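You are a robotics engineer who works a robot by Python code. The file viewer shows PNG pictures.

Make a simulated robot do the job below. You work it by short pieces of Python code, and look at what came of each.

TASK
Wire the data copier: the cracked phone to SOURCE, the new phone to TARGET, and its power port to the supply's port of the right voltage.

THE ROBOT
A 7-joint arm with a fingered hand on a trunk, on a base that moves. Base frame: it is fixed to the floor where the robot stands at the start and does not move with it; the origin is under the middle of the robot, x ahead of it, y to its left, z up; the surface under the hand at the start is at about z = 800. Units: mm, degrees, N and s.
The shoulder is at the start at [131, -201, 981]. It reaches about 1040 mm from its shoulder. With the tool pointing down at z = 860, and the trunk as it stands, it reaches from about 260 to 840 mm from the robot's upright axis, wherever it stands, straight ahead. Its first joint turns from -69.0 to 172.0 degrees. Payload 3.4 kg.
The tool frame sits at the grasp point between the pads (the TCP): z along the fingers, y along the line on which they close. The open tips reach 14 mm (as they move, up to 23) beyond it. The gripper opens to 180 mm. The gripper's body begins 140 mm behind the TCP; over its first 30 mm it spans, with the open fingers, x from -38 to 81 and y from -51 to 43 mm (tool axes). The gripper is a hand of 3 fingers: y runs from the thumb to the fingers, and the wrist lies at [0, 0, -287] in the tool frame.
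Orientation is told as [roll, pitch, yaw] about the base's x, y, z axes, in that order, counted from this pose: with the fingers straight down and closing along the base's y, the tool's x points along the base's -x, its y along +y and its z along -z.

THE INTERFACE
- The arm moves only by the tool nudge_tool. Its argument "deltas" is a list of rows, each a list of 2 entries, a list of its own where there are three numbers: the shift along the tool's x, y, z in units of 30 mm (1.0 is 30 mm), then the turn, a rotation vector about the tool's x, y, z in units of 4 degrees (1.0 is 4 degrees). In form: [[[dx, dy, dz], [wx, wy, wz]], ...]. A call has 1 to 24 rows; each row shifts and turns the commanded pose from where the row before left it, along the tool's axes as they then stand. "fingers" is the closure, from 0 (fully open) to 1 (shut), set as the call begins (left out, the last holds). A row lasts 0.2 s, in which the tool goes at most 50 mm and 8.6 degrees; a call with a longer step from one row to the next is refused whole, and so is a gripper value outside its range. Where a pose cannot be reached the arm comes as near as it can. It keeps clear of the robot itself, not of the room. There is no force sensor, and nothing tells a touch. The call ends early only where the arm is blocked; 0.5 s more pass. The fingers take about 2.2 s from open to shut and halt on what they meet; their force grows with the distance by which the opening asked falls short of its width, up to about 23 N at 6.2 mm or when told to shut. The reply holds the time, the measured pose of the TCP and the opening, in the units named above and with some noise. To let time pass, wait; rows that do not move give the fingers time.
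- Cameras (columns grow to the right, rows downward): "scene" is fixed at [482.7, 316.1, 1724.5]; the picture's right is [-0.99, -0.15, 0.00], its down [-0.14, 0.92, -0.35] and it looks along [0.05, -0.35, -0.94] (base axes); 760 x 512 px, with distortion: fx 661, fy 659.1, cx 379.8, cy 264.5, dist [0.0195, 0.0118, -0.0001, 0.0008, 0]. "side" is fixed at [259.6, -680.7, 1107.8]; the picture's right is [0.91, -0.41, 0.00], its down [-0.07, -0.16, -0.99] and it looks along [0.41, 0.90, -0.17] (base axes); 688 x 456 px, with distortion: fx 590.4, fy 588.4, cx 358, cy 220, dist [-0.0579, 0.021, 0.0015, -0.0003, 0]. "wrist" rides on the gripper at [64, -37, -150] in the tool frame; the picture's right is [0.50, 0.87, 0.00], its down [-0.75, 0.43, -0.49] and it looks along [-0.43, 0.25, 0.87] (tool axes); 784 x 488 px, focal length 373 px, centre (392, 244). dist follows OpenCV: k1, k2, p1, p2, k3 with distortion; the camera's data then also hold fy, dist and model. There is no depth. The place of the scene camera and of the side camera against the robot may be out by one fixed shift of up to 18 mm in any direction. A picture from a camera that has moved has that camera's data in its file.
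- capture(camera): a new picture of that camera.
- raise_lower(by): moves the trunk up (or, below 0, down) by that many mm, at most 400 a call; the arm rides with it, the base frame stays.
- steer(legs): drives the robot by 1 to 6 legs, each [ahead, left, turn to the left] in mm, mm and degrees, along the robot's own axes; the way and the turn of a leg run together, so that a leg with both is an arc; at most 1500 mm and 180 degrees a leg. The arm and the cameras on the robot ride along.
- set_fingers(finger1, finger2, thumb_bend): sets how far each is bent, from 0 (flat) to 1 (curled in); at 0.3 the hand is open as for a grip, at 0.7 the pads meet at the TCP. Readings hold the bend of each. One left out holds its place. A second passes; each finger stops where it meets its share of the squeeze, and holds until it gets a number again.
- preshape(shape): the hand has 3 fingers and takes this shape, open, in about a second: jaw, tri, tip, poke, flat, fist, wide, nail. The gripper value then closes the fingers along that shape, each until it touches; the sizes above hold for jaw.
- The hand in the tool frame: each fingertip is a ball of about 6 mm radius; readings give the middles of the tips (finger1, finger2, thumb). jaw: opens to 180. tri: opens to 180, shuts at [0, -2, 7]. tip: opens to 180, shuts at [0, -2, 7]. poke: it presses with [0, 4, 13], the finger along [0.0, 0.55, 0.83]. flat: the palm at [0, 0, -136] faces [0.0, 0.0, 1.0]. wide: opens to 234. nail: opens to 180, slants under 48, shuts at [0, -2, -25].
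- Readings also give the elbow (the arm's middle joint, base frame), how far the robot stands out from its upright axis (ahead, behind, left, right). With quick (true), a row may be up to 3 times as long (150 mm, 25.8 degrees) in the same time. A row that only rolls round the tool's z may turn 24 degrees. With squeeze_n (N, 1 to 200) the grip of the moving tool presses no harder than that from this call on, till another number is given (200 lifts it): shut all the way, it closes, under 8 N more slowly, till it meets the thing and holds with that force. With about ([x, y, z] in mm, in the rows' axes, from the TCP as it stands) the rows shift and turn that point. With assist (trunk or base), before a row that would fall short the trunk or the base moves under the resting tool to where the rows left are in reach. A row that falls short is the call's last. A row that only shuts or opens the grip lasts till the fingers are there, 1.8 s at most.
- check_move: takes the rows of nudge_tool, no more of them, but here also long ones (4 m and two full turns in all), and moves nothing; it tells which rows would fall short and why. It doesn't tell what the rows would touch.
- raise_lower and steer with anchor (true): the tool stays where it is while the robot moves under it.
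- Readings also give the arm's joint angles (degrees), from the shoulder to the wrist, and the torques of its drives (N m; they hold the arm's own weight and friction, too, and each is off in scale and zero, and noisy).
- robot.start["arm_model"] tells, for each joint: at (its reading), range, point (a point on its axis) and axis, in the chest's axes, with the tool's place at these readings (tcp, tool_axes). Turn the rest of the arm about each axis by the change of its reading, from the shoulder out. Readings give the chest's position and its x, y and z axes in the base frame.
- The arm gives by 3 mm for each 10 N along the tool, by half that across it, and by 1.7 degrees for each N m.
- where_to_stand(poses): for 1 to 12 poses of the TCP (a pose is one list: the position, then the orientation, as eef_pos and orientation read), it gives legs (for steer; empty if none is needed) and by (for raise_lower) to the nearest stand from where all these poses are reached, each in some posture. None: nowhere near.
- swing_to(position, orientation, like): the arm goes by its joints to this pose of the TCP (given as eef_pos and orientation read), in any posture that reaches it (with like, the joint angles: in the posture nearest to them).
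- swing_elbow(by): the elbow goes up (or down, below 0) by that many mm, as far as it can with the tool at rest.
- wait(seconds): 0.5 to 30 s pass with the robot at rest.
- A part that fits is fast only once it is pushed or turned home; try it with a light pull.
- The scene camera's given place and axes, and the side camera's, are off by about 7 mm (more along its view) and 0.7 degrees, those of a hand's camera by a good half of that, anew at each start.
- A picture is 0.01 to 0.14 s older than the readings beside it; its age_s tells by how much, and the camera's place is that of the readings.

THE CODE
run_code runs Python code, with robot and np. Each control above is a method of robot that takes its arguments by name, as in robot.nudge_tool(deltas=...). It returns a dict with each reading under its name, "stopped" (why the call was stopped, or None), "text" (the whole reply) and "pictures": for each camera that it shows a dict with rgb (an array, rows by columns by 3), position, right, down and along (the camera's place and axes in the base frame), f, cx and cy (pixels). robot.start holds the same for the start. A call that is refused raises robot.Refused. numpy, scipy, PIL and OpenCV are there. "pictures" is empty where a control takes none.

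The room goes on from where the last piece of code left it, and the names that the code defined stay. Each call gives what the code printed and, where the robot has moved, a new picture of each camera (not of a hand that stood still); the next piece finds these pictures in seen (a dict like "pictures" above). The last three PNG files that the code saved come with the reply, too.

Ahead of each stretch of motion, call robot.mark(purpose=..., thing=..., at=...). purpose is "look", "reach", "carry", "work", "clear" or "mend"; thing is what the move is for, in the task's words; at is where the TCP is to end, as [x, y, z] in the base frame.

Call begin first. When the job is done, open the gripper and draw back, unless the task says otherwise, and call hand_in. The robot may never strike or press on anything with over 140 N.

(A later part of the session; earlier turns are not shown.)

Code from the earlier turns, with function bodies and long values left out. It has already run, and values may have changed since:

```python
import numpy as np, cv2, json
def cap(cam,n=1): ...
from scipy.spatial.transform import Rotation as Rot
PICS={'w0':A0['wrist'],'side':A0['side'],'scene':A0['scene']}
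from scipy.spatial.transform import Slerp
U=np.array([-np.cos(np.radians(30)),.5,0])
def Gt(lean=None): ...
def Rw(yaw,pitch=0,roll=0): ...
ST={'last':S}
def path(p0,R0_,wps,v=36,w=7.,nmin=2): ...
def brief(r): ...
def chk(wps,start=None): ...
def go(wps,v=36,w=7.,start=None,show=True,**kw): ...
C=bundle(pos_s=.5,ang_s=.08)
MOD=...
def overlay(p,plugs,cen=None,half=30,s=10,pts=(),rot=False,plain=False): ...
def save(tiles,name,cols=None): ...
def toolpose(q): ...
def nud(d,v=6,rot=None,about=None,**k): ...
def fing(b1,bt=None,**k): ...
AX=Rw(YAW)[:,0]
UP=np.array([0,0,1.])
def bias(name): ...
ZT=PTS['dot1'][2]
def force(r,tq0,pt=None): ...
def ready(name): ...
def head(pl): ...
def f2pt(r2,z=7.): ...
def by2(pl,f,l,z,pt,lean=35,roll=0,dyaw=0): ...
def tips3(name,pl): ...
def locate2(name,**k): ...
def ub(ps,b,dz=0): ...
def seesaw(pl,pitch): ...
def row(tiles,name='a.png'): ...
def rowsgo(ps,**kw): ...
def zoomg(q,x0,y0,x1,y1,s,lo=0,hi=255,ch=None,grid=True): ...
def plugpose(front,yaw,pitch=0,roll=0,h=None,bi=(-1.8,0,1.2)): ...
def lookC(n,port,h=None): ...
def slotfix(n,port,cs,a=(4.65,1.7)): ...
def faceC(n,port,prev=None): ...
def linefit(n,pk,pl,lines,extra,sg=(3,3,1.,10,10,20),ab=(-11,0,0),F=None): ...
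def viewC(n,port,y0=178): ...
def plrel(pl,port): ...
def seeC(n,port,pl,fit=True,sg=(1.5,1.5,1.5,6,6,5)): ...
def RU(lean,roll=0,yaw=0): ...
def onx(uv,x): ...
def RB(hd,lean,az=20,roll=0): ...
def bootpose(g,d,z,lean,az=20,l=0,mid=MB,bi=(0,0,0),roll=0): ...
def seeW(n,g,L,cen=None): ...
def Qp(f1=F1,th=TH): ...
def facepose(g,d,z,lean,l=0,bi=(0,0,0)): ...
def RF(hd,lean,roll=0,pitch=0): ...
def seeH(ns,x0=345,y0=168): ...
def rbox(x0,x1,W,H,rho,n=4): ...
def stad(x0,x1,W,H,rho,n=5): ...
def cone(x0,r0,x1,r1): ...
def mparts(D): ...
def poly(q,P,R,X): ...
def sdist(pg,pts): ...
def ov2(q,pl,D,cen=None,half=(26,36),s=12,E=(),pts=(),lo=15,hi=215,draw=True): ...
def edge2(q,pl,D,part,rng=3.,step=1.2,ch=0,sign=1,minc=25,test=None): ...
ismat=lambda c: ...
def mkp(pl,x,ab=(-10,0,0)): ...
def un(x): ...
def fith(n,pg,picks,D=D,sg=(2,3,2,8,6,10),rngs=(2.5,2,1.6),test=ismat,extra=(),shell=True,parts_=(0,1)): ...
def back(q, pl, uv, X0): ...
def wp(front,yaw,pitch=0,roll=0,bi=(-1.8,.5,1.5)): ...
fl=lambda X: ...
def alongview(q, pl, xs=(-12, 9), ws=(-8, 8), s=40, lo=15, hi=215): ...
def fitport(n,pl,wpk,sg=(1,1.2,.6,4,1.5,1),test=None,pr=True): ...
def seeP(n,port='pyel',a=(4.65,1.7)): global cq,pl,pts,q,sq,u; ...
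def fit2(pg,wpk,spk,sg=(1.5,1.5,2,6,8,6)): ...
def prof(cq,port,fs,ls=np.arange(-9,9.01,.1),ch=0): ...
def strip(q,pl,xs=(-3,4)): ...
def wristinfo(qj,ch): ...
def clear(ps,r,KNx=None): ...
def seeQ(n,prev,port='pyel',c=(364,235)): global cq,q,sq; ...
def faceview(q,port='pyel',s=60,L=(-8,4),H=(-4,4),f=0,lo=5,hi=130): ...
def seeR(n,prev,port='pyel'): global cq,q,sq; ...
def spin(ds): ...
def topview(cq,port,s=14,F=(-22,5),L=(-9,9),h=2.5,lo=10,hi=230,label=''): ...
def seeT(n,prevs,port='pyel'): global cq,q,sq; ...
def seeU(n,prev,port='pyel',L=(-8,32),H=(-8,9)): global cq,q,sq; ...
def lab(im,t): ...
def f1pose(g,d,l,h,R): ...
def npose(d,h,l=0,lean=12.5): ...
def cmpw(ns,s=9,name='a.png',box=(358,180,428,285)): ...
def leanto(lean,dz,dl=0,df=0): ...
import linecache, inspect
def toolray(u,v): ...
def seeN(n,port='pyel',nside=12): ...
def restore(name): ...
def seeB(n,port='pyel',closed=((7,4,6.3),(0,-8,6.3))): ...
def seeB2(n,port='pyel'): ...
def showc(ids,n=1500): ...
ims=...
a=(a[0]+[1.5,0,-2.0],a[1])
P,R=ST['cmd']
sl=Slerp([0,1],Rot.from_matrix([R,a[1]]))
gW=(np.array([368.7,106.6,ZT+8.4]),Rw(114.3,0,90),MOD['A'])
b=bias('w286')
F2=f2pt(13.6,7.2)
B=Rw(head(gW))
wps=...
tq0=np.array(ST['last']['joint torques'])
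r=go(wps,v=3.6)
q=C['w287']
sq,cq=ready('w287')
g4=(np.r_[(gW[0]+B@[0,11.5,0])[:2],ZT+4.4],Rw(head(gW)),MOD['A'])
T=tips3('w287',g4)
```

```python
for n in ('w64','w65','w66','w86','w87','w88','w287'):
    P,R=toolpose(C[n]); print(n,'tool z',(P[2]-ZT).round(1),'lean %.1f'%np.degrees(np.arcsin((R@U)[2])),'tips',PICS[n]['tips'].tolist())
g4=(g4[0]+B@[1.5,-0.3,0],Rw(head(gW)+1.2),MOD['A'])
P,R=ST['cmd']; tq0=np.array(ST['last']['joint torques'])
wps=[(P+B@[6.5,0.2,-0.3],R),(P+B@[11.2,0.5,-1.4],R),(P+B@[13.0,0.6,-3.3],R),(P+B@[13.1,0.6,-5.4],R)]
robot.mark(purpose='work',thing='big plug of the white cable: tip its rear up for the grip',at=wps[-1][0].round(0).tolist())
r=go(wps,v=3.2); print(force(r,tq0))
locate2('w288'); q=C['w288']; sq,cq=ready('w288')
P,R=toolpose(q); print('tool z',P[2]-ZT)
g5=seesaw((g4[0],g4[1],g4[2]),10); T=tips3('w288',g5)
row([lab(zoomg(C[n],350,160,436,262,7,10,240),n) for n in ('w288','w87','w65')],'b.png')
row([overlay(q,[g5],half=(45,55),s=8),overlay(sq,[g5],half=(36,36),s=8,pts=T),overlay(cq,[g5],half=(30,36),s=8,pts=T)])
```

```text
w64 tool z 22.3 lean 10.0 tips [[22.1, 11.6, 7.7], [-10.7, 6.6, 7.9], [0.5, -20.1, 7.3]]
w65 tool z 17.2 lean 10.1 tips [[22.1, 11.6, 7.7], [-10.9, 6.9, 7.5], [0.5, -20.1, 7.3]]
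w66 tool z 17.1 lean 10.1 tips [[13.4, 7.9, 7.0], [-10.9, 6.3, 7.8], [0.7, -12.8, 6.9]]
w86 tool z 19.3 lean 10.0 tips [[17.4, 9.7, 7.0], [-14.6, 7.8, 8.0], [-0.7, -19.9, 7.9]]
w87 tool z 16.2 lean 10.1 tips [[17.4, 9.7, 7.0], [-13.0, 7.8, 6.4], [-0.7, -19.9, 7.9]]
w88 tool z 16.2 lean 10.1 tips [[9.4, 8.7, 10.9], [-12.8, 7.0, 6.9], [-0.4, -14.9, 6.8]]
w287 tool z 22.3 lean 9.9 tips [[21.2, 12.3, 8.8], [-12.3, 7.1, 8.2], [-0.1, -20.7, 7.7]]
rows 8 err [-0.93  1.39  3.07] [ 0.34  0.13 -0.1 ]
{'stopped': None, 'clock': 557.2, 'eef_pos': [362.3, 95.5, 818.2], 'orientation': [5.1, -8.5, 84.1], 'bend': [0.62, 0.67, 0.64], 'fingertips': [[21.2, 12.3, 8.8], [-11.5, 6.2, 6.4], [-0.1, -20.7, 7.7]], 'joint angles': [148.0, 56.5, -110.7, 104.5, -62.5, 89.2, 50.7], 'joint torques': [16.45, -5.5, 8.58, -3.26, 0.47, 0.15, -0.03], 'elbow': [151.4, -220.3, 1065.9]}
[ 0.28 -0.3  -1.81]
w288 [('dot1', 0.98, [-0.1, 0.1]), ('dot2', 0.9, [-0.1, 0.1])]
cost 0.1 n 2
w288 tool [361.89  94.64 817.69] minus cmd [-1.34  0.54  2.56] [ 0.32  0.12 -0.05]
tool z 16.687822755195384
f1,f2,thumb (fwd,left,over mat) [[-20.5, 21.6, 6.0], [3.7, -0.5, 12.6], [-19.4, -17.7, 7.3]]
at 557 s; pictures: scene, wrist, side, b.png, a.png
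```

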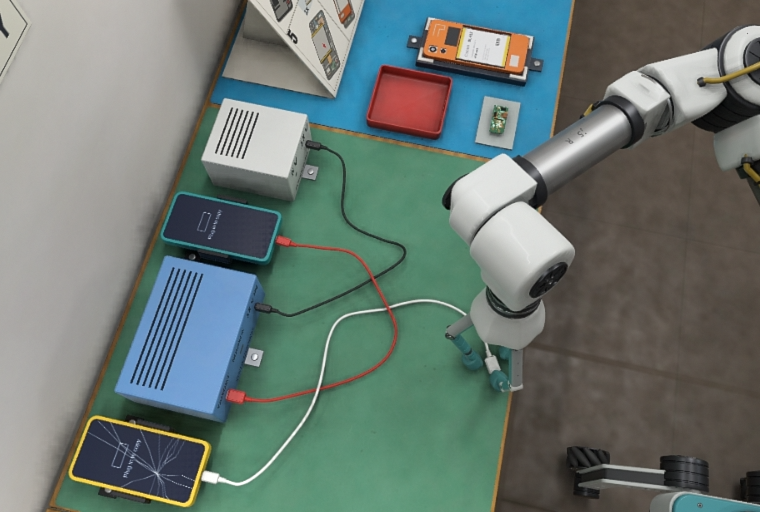

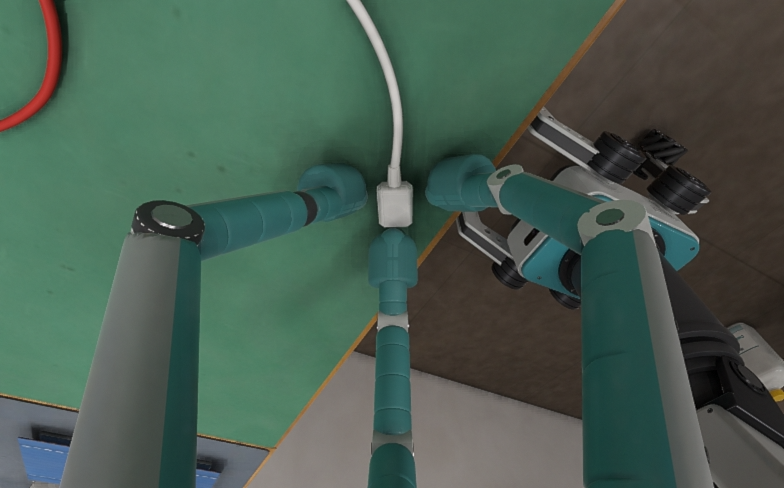

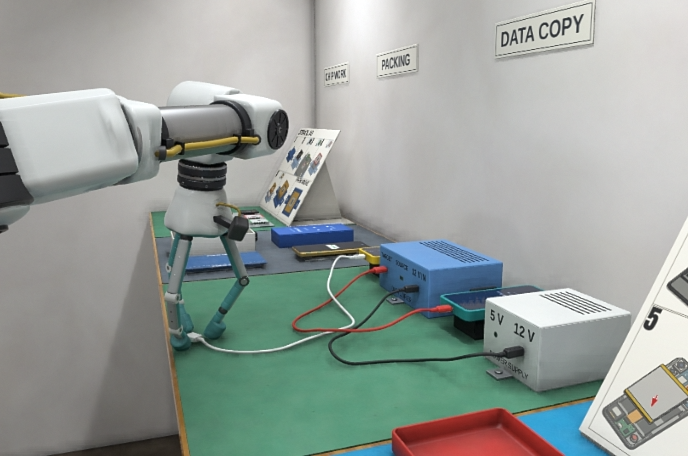

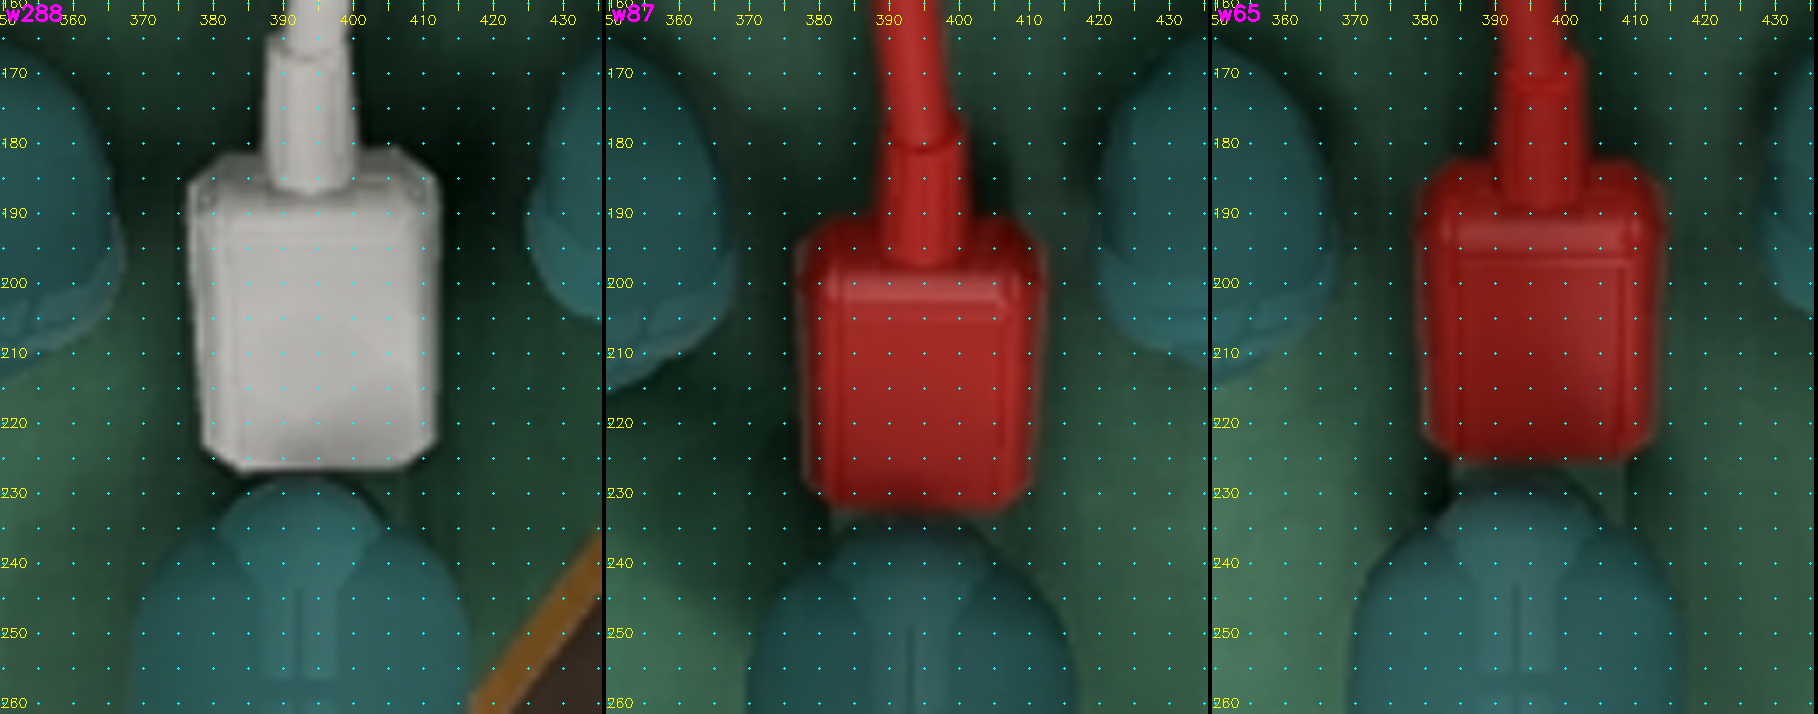

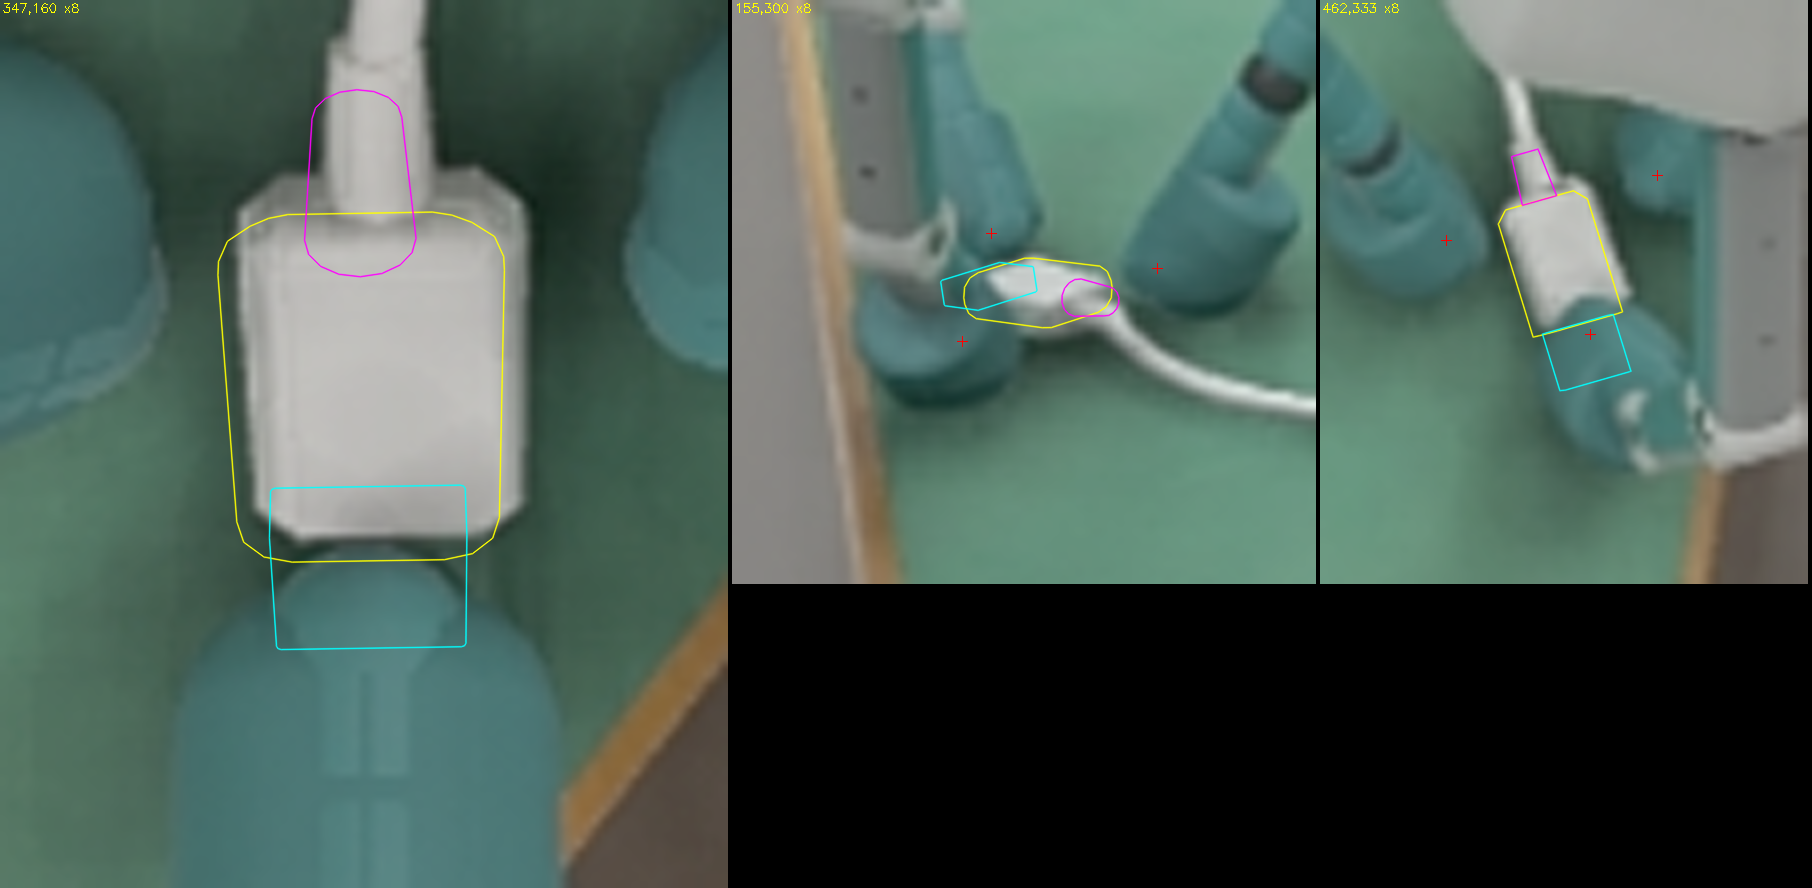

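```python
P,R=ST['cmd']; ab=np.array([10.5,-6,7.3])
def tipdown(deg,dz):
    Q=B@Rw(0,deg,0)@B.T@R; return (P+R@ab-Q@ab+UP*dz,Q)
r=rowsgo([tipdown(1.5,-0.1),tipdown(3,-0.3)]); print(force(r,tq0),r['fingertips'])
locate2('w289'); q=C['w289']; sq,cq=ready('w289')
P,R=toolpose(q); print('tool z',P[2]-ZT)
g5=seesaw((g4[0]+B@[-1.3,1.1,0],g4[1],g4[2]),10); T=tips3('w289',g5)
row([lab(zoomg(C[n],350,160,436,262,7,10,240),n) for n in ('w289','w288','w65')],'b.png')
row([overlay(q,[g5],half=(45,55),s=8),overlay(sq,[g5],half=(30,24),s=12,pts=T),overlay(cq,[g5],half=(24,30),s=8,pts=T)])
```

```text
[ 0.5  -0.55 -1.63] [[21.1, 13.4, 6.5], [-10.5, 7.4, 5.4], [-0.1, -20.7, 7.7]]
w289 [('dot1', 0.99, [-0.0, 0.8]), ('dot2', 0.92, [-0.0, 0.7]), ('dot4', 0.83, [0.3, 0.6])]
cost 1.8 n 3
w289 tool [361.46  95.39 817.9 ] minus cmd [-1.58  0.86  3.64] [0.62 0.08 0.05]
tool z 16.89766905955355
f1,f2,thumb (fwd,left,over mat) [[-18.5, 21.4, 9.0], [5.2, 0.0, 13.1], [-17.6, -18.8, 8.0]]
at 559 s; pictures: scene, wrist, side, b.png, a.png
```

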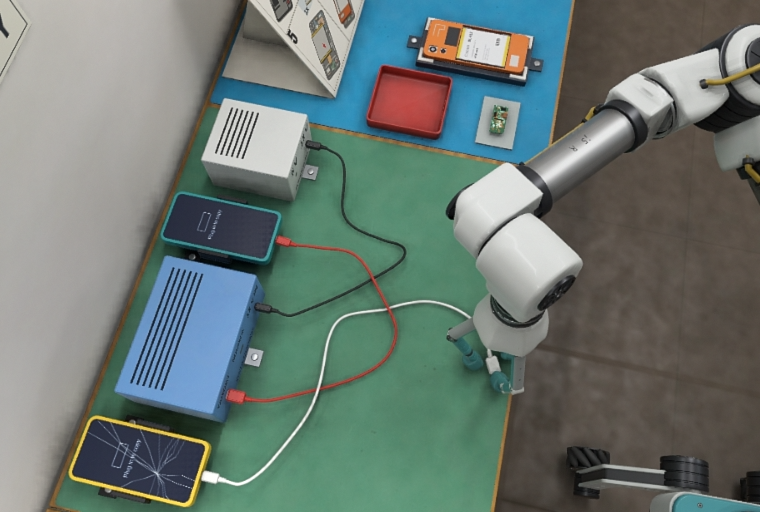

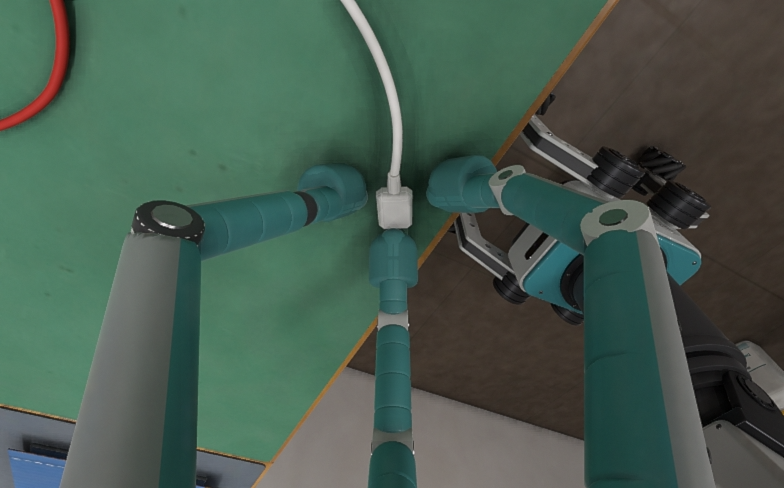

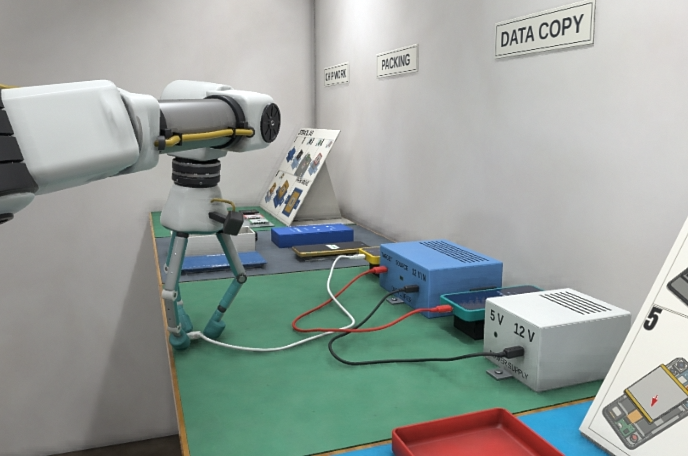

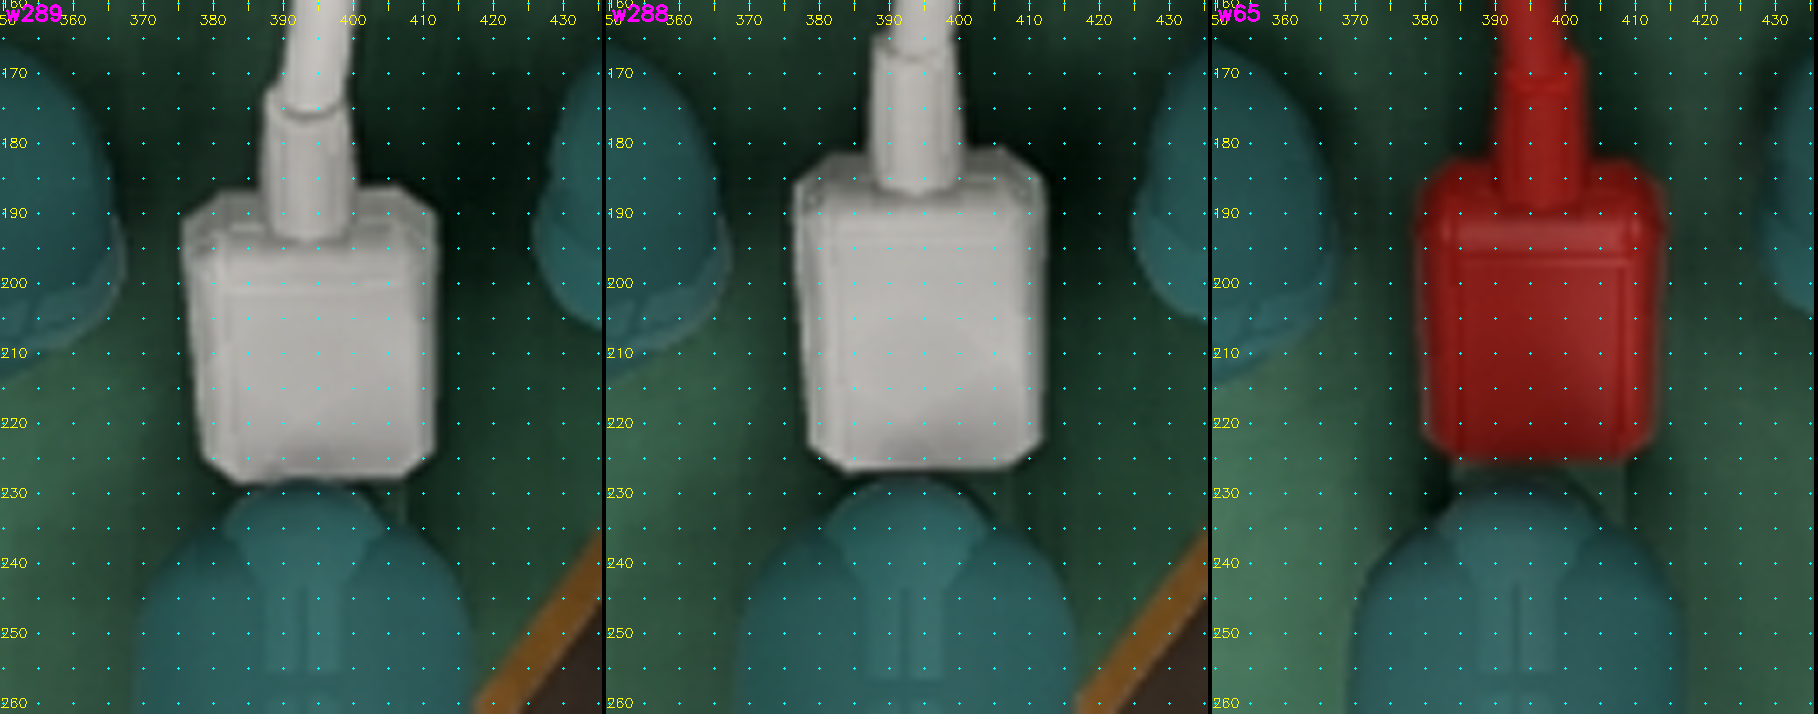

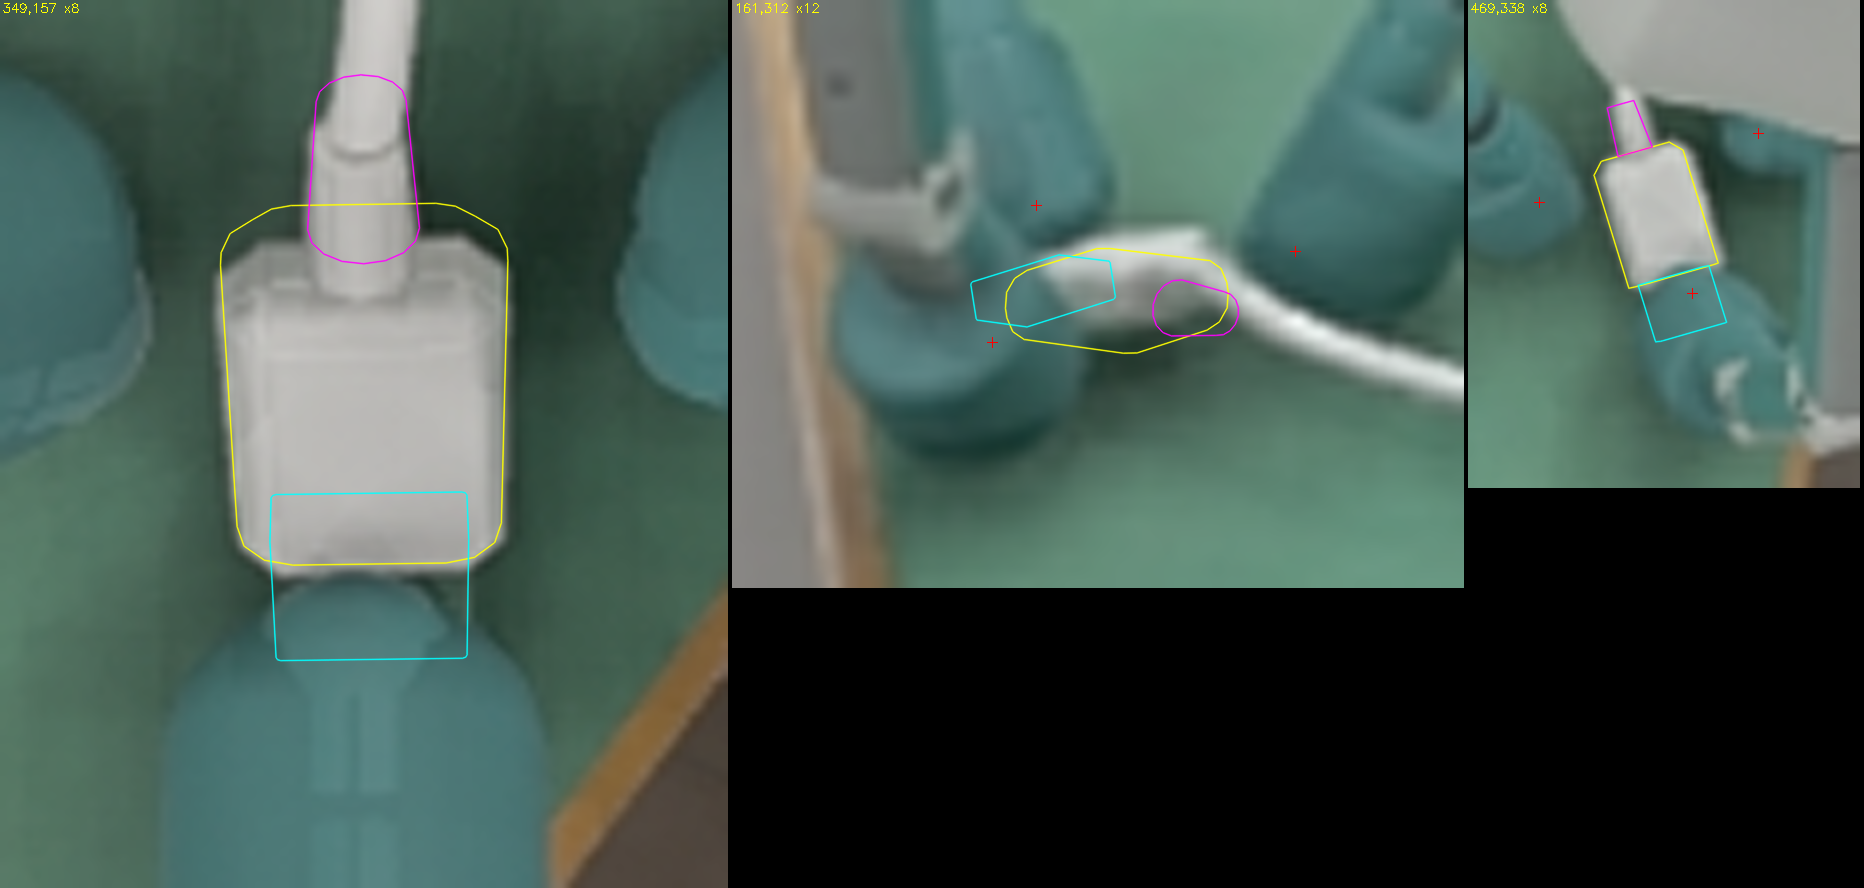

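```python
robot.mark(purpose='reach',thing='big plug of the white cable',at=ST['cmd'][0].round(0).tolist())
r=fing(0.70,0.672); print(force(r,tq0))
locate2('w290'); q=C['w290']; sq,cq=ready('w290')
row([lab(zoomg(C[n],350,160,436,262,7,10,240),n) for n in ('w290','w88','w89')],'b.png')
T=tips3('w290',g5)
row([overlay(sq,[g5],half=(30,24),s=14,pts=T),overlay(cq,[g5],half=(24,30),s=11,pts=T)])
```

```text
bend [0.67, 0.65, 0.67] tips [[9.4, 7.9, 9.7], [0.0, -16.3, 8.2]] centres 26.0 tq [16.27, -5.8, 7.24, -3.25, -0.21, 0.17, 0.0] None
[ 1.44 -1.21 -4.77]
w290 [('dot1', 0.99, [0.2, 0.8]), ('dot2', 0.91, [0.2, 0.8]), ('dot4', 0.8, [0.5, 0.8])]
cost 1.4 n 3
w290 tool [361.85  95.31 818.69] minus cmd [-1.2   0.78  4.44] [0.59 0.11 0.06]
f1,f2,thumb (fwd,left,over mat) [[-11.2, 10.3, 7.6], [9.9, -1.6, 11.1], [-15.7, -15.3, 8.5]]
at 560 s; pictures: scene, wrist, side, b.png, a.png
```

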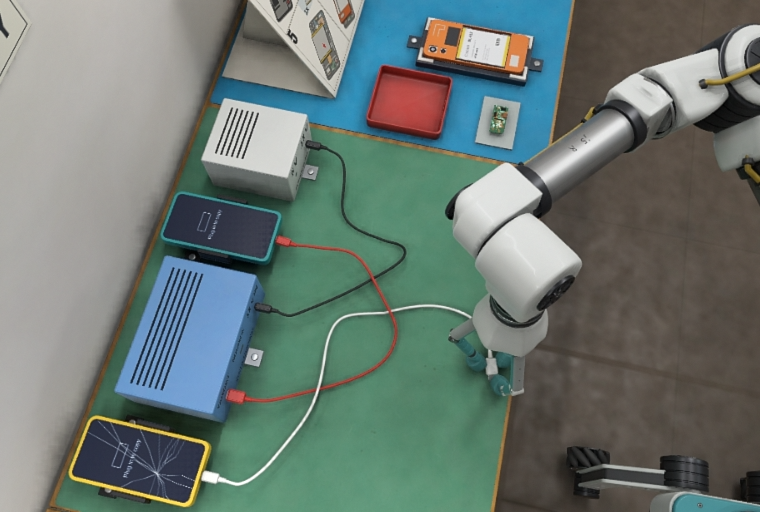

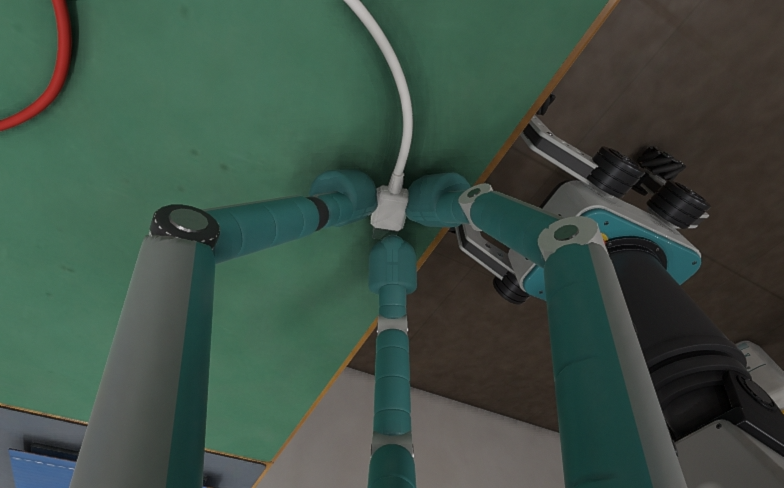

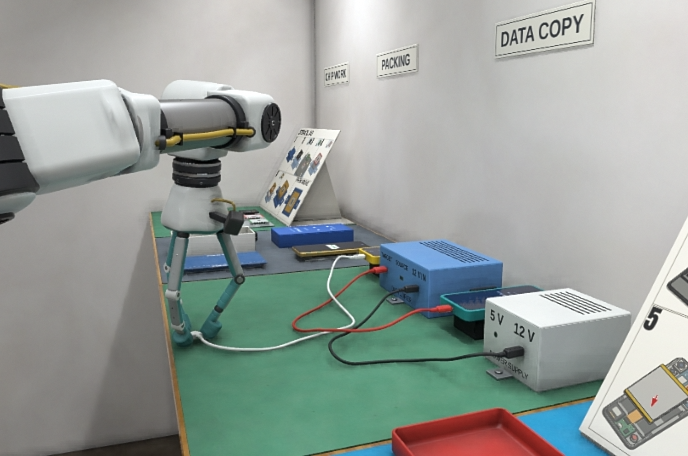

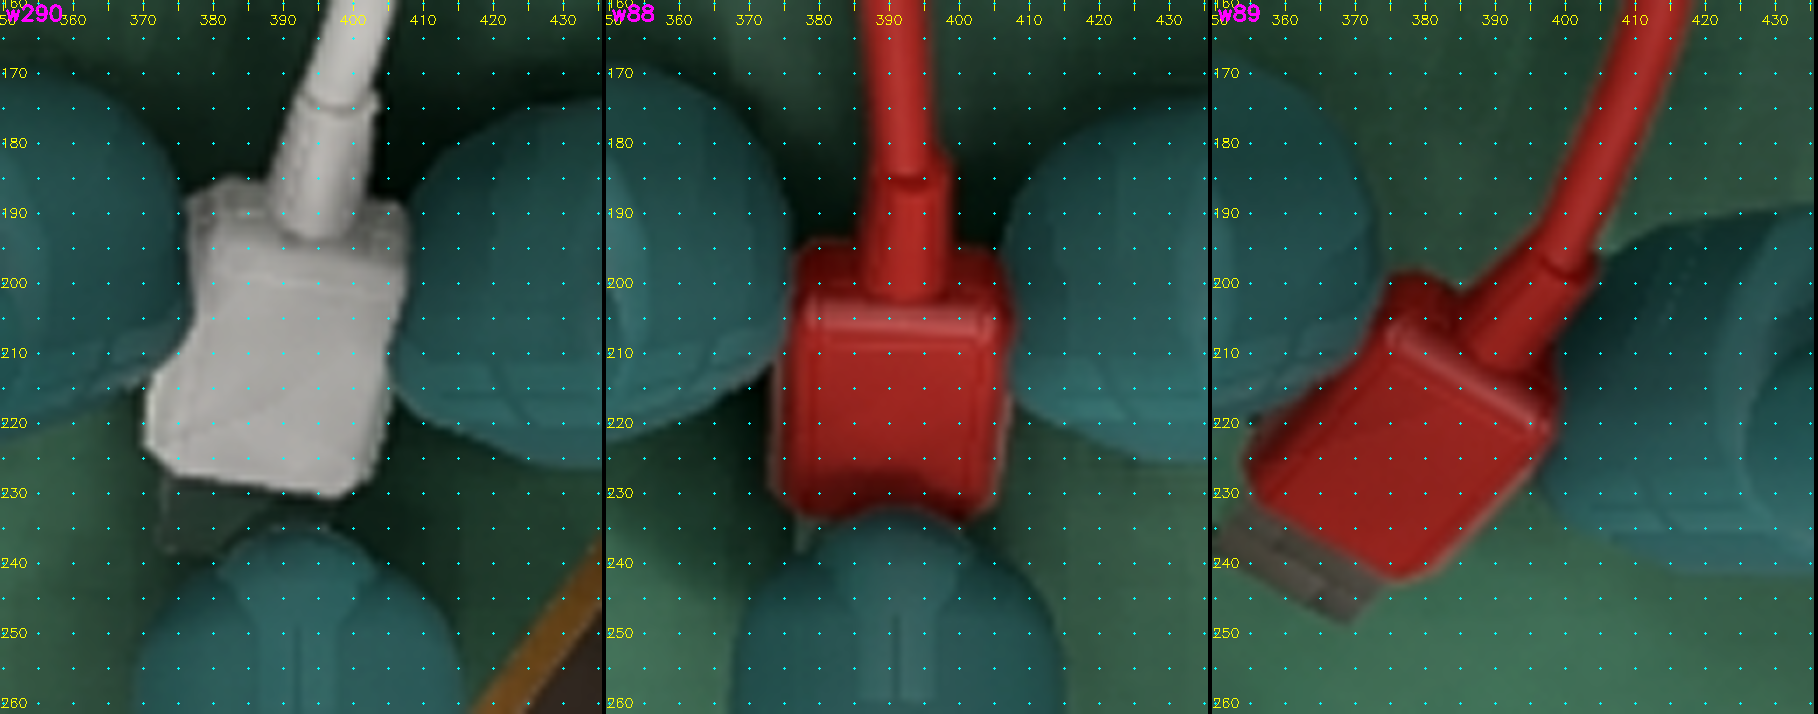

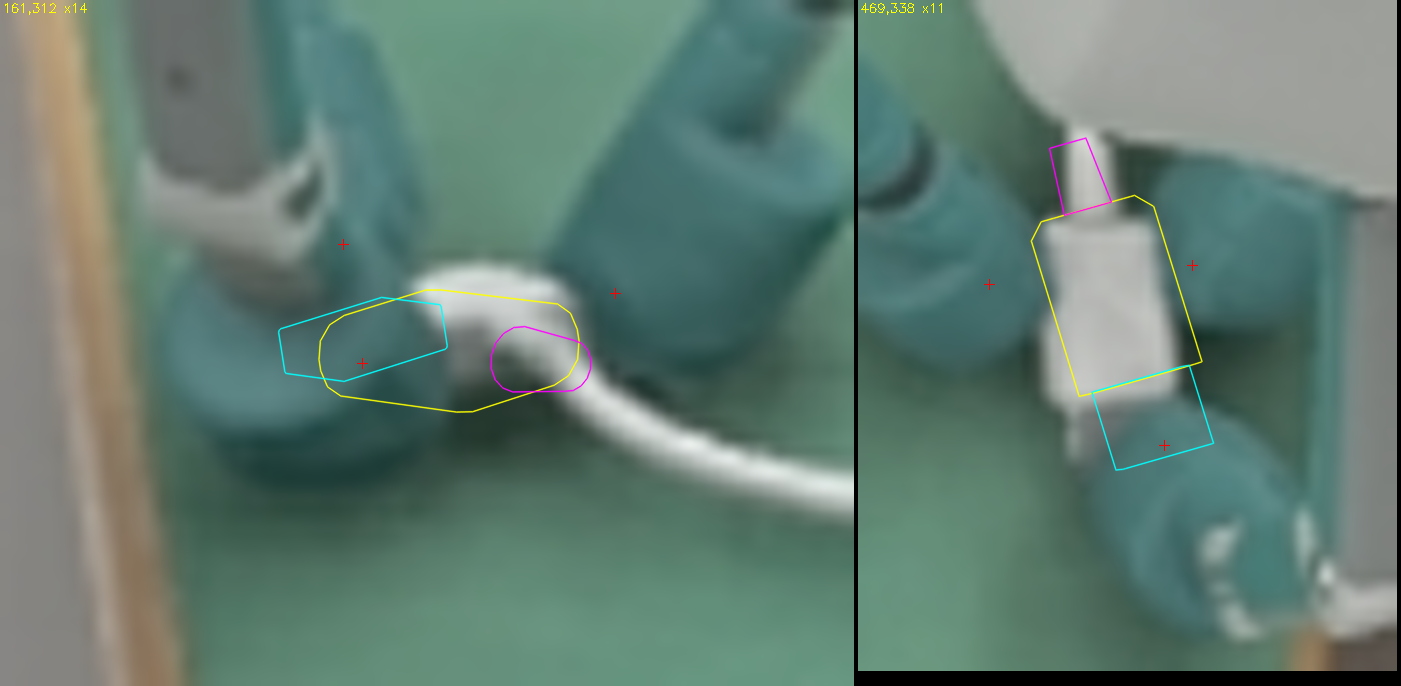

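```python
robot.mark(purpose='carry',thing='big plug of the white cable to SOURCE',at=[672,138,845])
r=nud(UP*16,v=6,show=False); print(force(r,tq0),r['fingertips'])
C['w290b']=cap('wrist',1)
r=robot.set_fingers(finger2=0.0); ST['last']=r; print(r['bend'],r['fingertips'])
locate2('w291'); q=C['w291']; sq,cq=ready('w291')
row([lab(zoomg(C[n],346,160,432,262,7,10,240),n) for n in ('w290b','w291','w89')],'b.png')
T=tips3('w291',g5); gl_=(g5[0]+UP*14,g5[1],g5[2])
row([overlay(sq,[gl_],half=(30,24),s=14,pts=T,plain=True),overlay(cq,[gl_],half=(24,30),s=11,pts=T,plain=True)])
```

```text
rows 5 err [-2.44  0.37  1.14] [0.54 0.12 0.01]
[ 0.41 -0.23  1.5 ] [[8.3, 10.0, 9.6], [-12.9, 7.8, 8.1], [-0.1, -12.8, 7.8]]
[0.67, 0.32, 0.68] [[8.3, 12.0, 9.8], [-80.1, 45.6, 5.3], [0.2, -11.6, 7.7]]
w291 [('dot1', 0.99, [-1.1, -0.2]), ('dot2', 0.9, [-1.1, -0.3])]
cost 1.3 n 2
w291 tool [361.36  94.43 831.59] minus cmd [-1.68 -0.1   1.34] [ 0.52  0.05 -0.01]
f1,f2,thumb (fwd,left,over mat) [[-8.7, 14.1, 20.7], [83.1, -2.5, 36.6], [-14.1, -10.3, 22.2]]
at 563 s; pictures: scene, wrist, side, b.png, a.png
```

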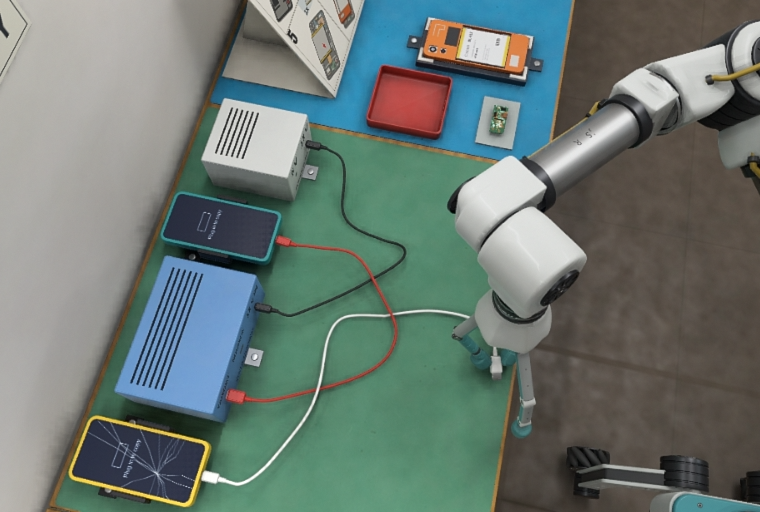

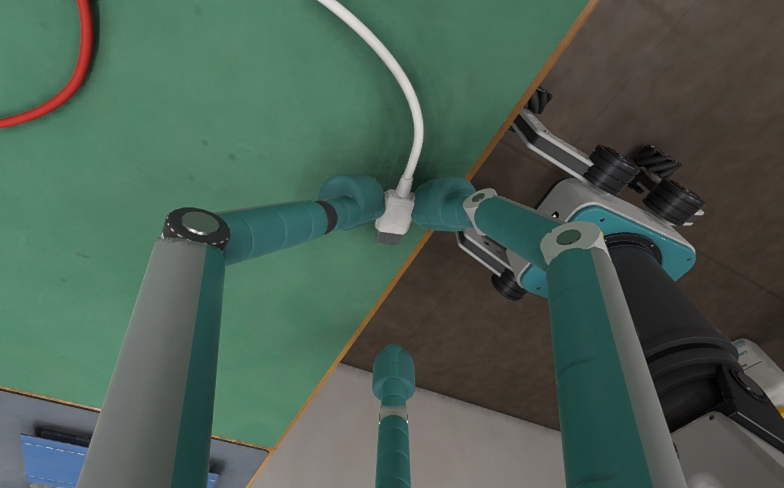

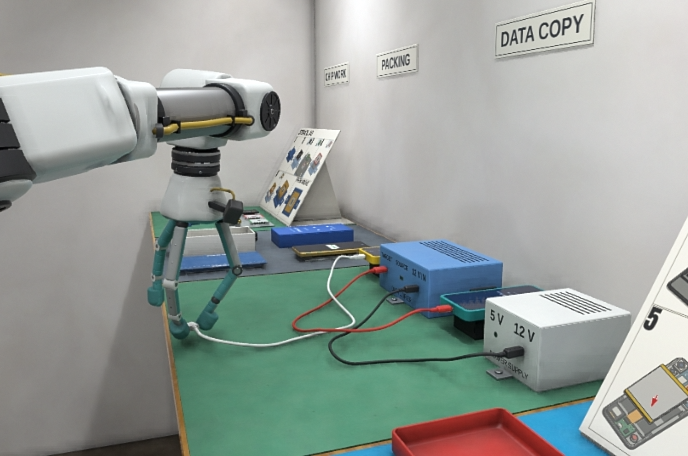

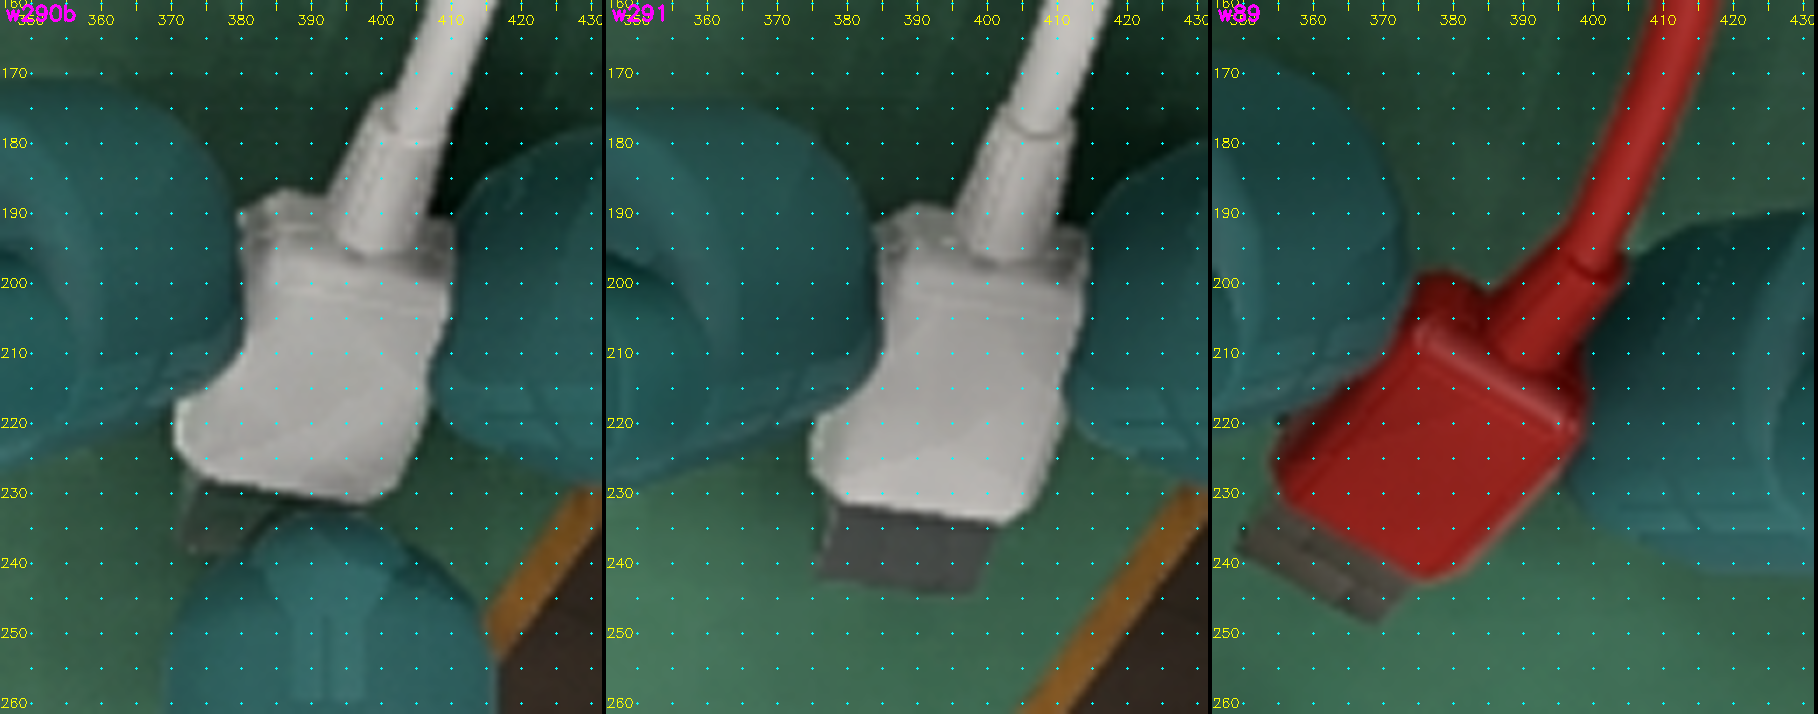

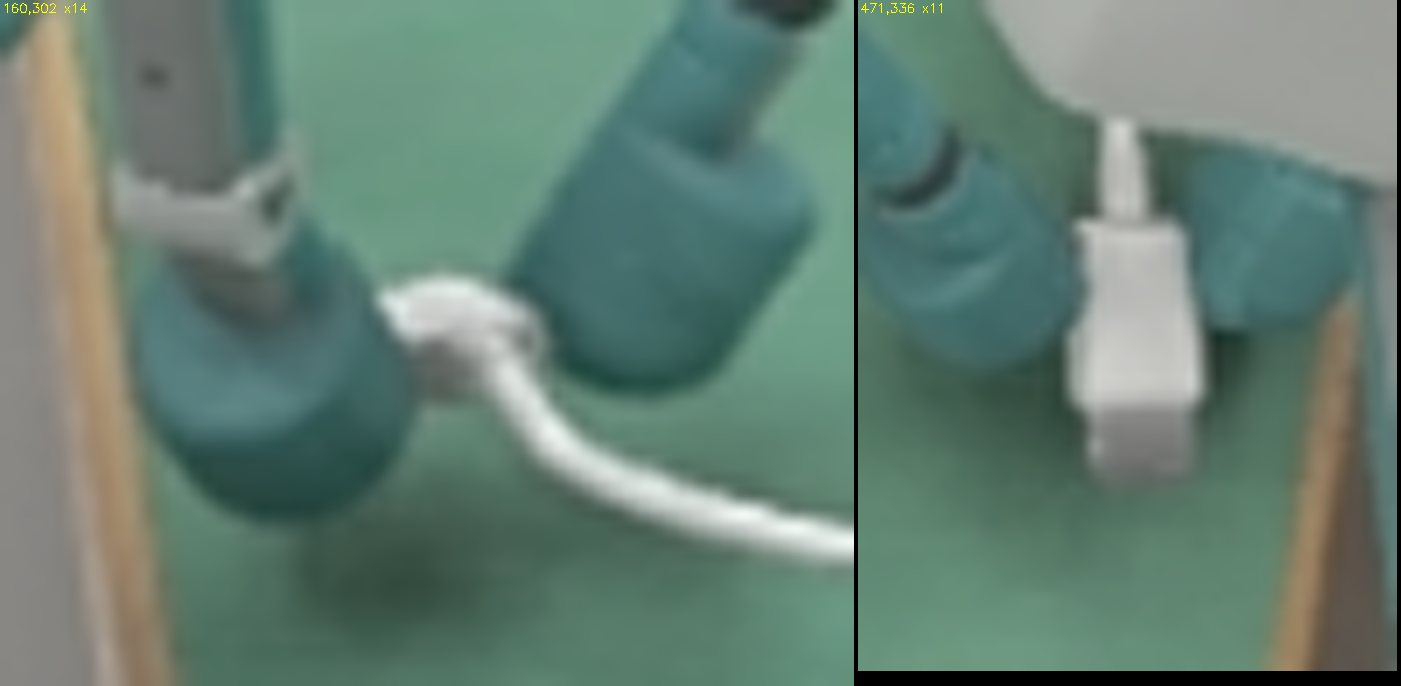

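```python
r=robot.set_fingers(finger2=0.0); ST['last']=r; print(r['bend'],r['fingertips'],r['clock'])
locate2('w292'); q=C['w292']; sq,cq=ready('w292')
row([lab(zoomg(C[n],356,165,436,255,8,10,240),n) for n in ('w291','w292')]+[lab(zoomg(C['w89'],346,165,426,255,8,10,240),'w89')],'b.png')
print({n:PICS[n]['tips'][[0,2]].tolist() for n in ('w66','w68','w69','w72','w89','w90','w92','w96','w100','w104','w107','w108')})
row([overlay(sq,[gl_],half=(30,24),s=14,pts=T,plain=True),overlay(cq,[gl_],half=(24,30),s=11,pts=T,plain=True)])
```

```text
[0.68, 0.08, 0.67] [[6.9, 10.4, 9.5], [-110.8, 63.9, -9.9], [0.0, -12.7, 7.1]] 564.0
w292 [('dot1', 0.98, [-1.0, -0.2]), ('dot2', 0.9, [-1.1, -0.2])]
cost 1.2 n 2
w292 tool [361.38  94.43 831.52] minus cmd [-1.66 -0.1   1.27] [ 0.52  0.05 -0.01]
{'w66': [[13.4, 7.9, 7.0], [0.7, -12.8, 6.9]], 'w68': [[14.2, 6.9, 10.1], [0.7, -12.8, 6.9]], 'w69': [[12.5, 7.3, 10.6], [0.2, -14.1, 9.9]], 'w72': [[16.3, 8.6, 5.4], [-0.1, -10.9, 7.5]], 'w89': [[-0.7, 7.9, 7.8], [0.2, -16.8, 6.9]], 'w90': [[-0.7, 7.9, 7.8], [0.2, -16.8, 6.9]], 'w92': [[-0.7, 7.9, 7.8], [0.2, -16.8, 6.9]], 'w96': [[0.5, 8.4, 7.8], [0.2, -16.8, 6.9]], 'w100': [[-0.1, 7.6, 6.9], [-0.1, -11.3, 7.4]], 'w104': [[1.1, 6.1, 7.6], [-0.2, -12.2, 6.2]], 'w107': [[1.7, 2.4, 3.3], [-0.4, -13.3, 7.8]], 'w108': [[1.6, 2.8, 2.6], [0.2, -17.0, 7.5]]}
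at 564 s; pictures: scene, wrist, side, b.png, a.png
```

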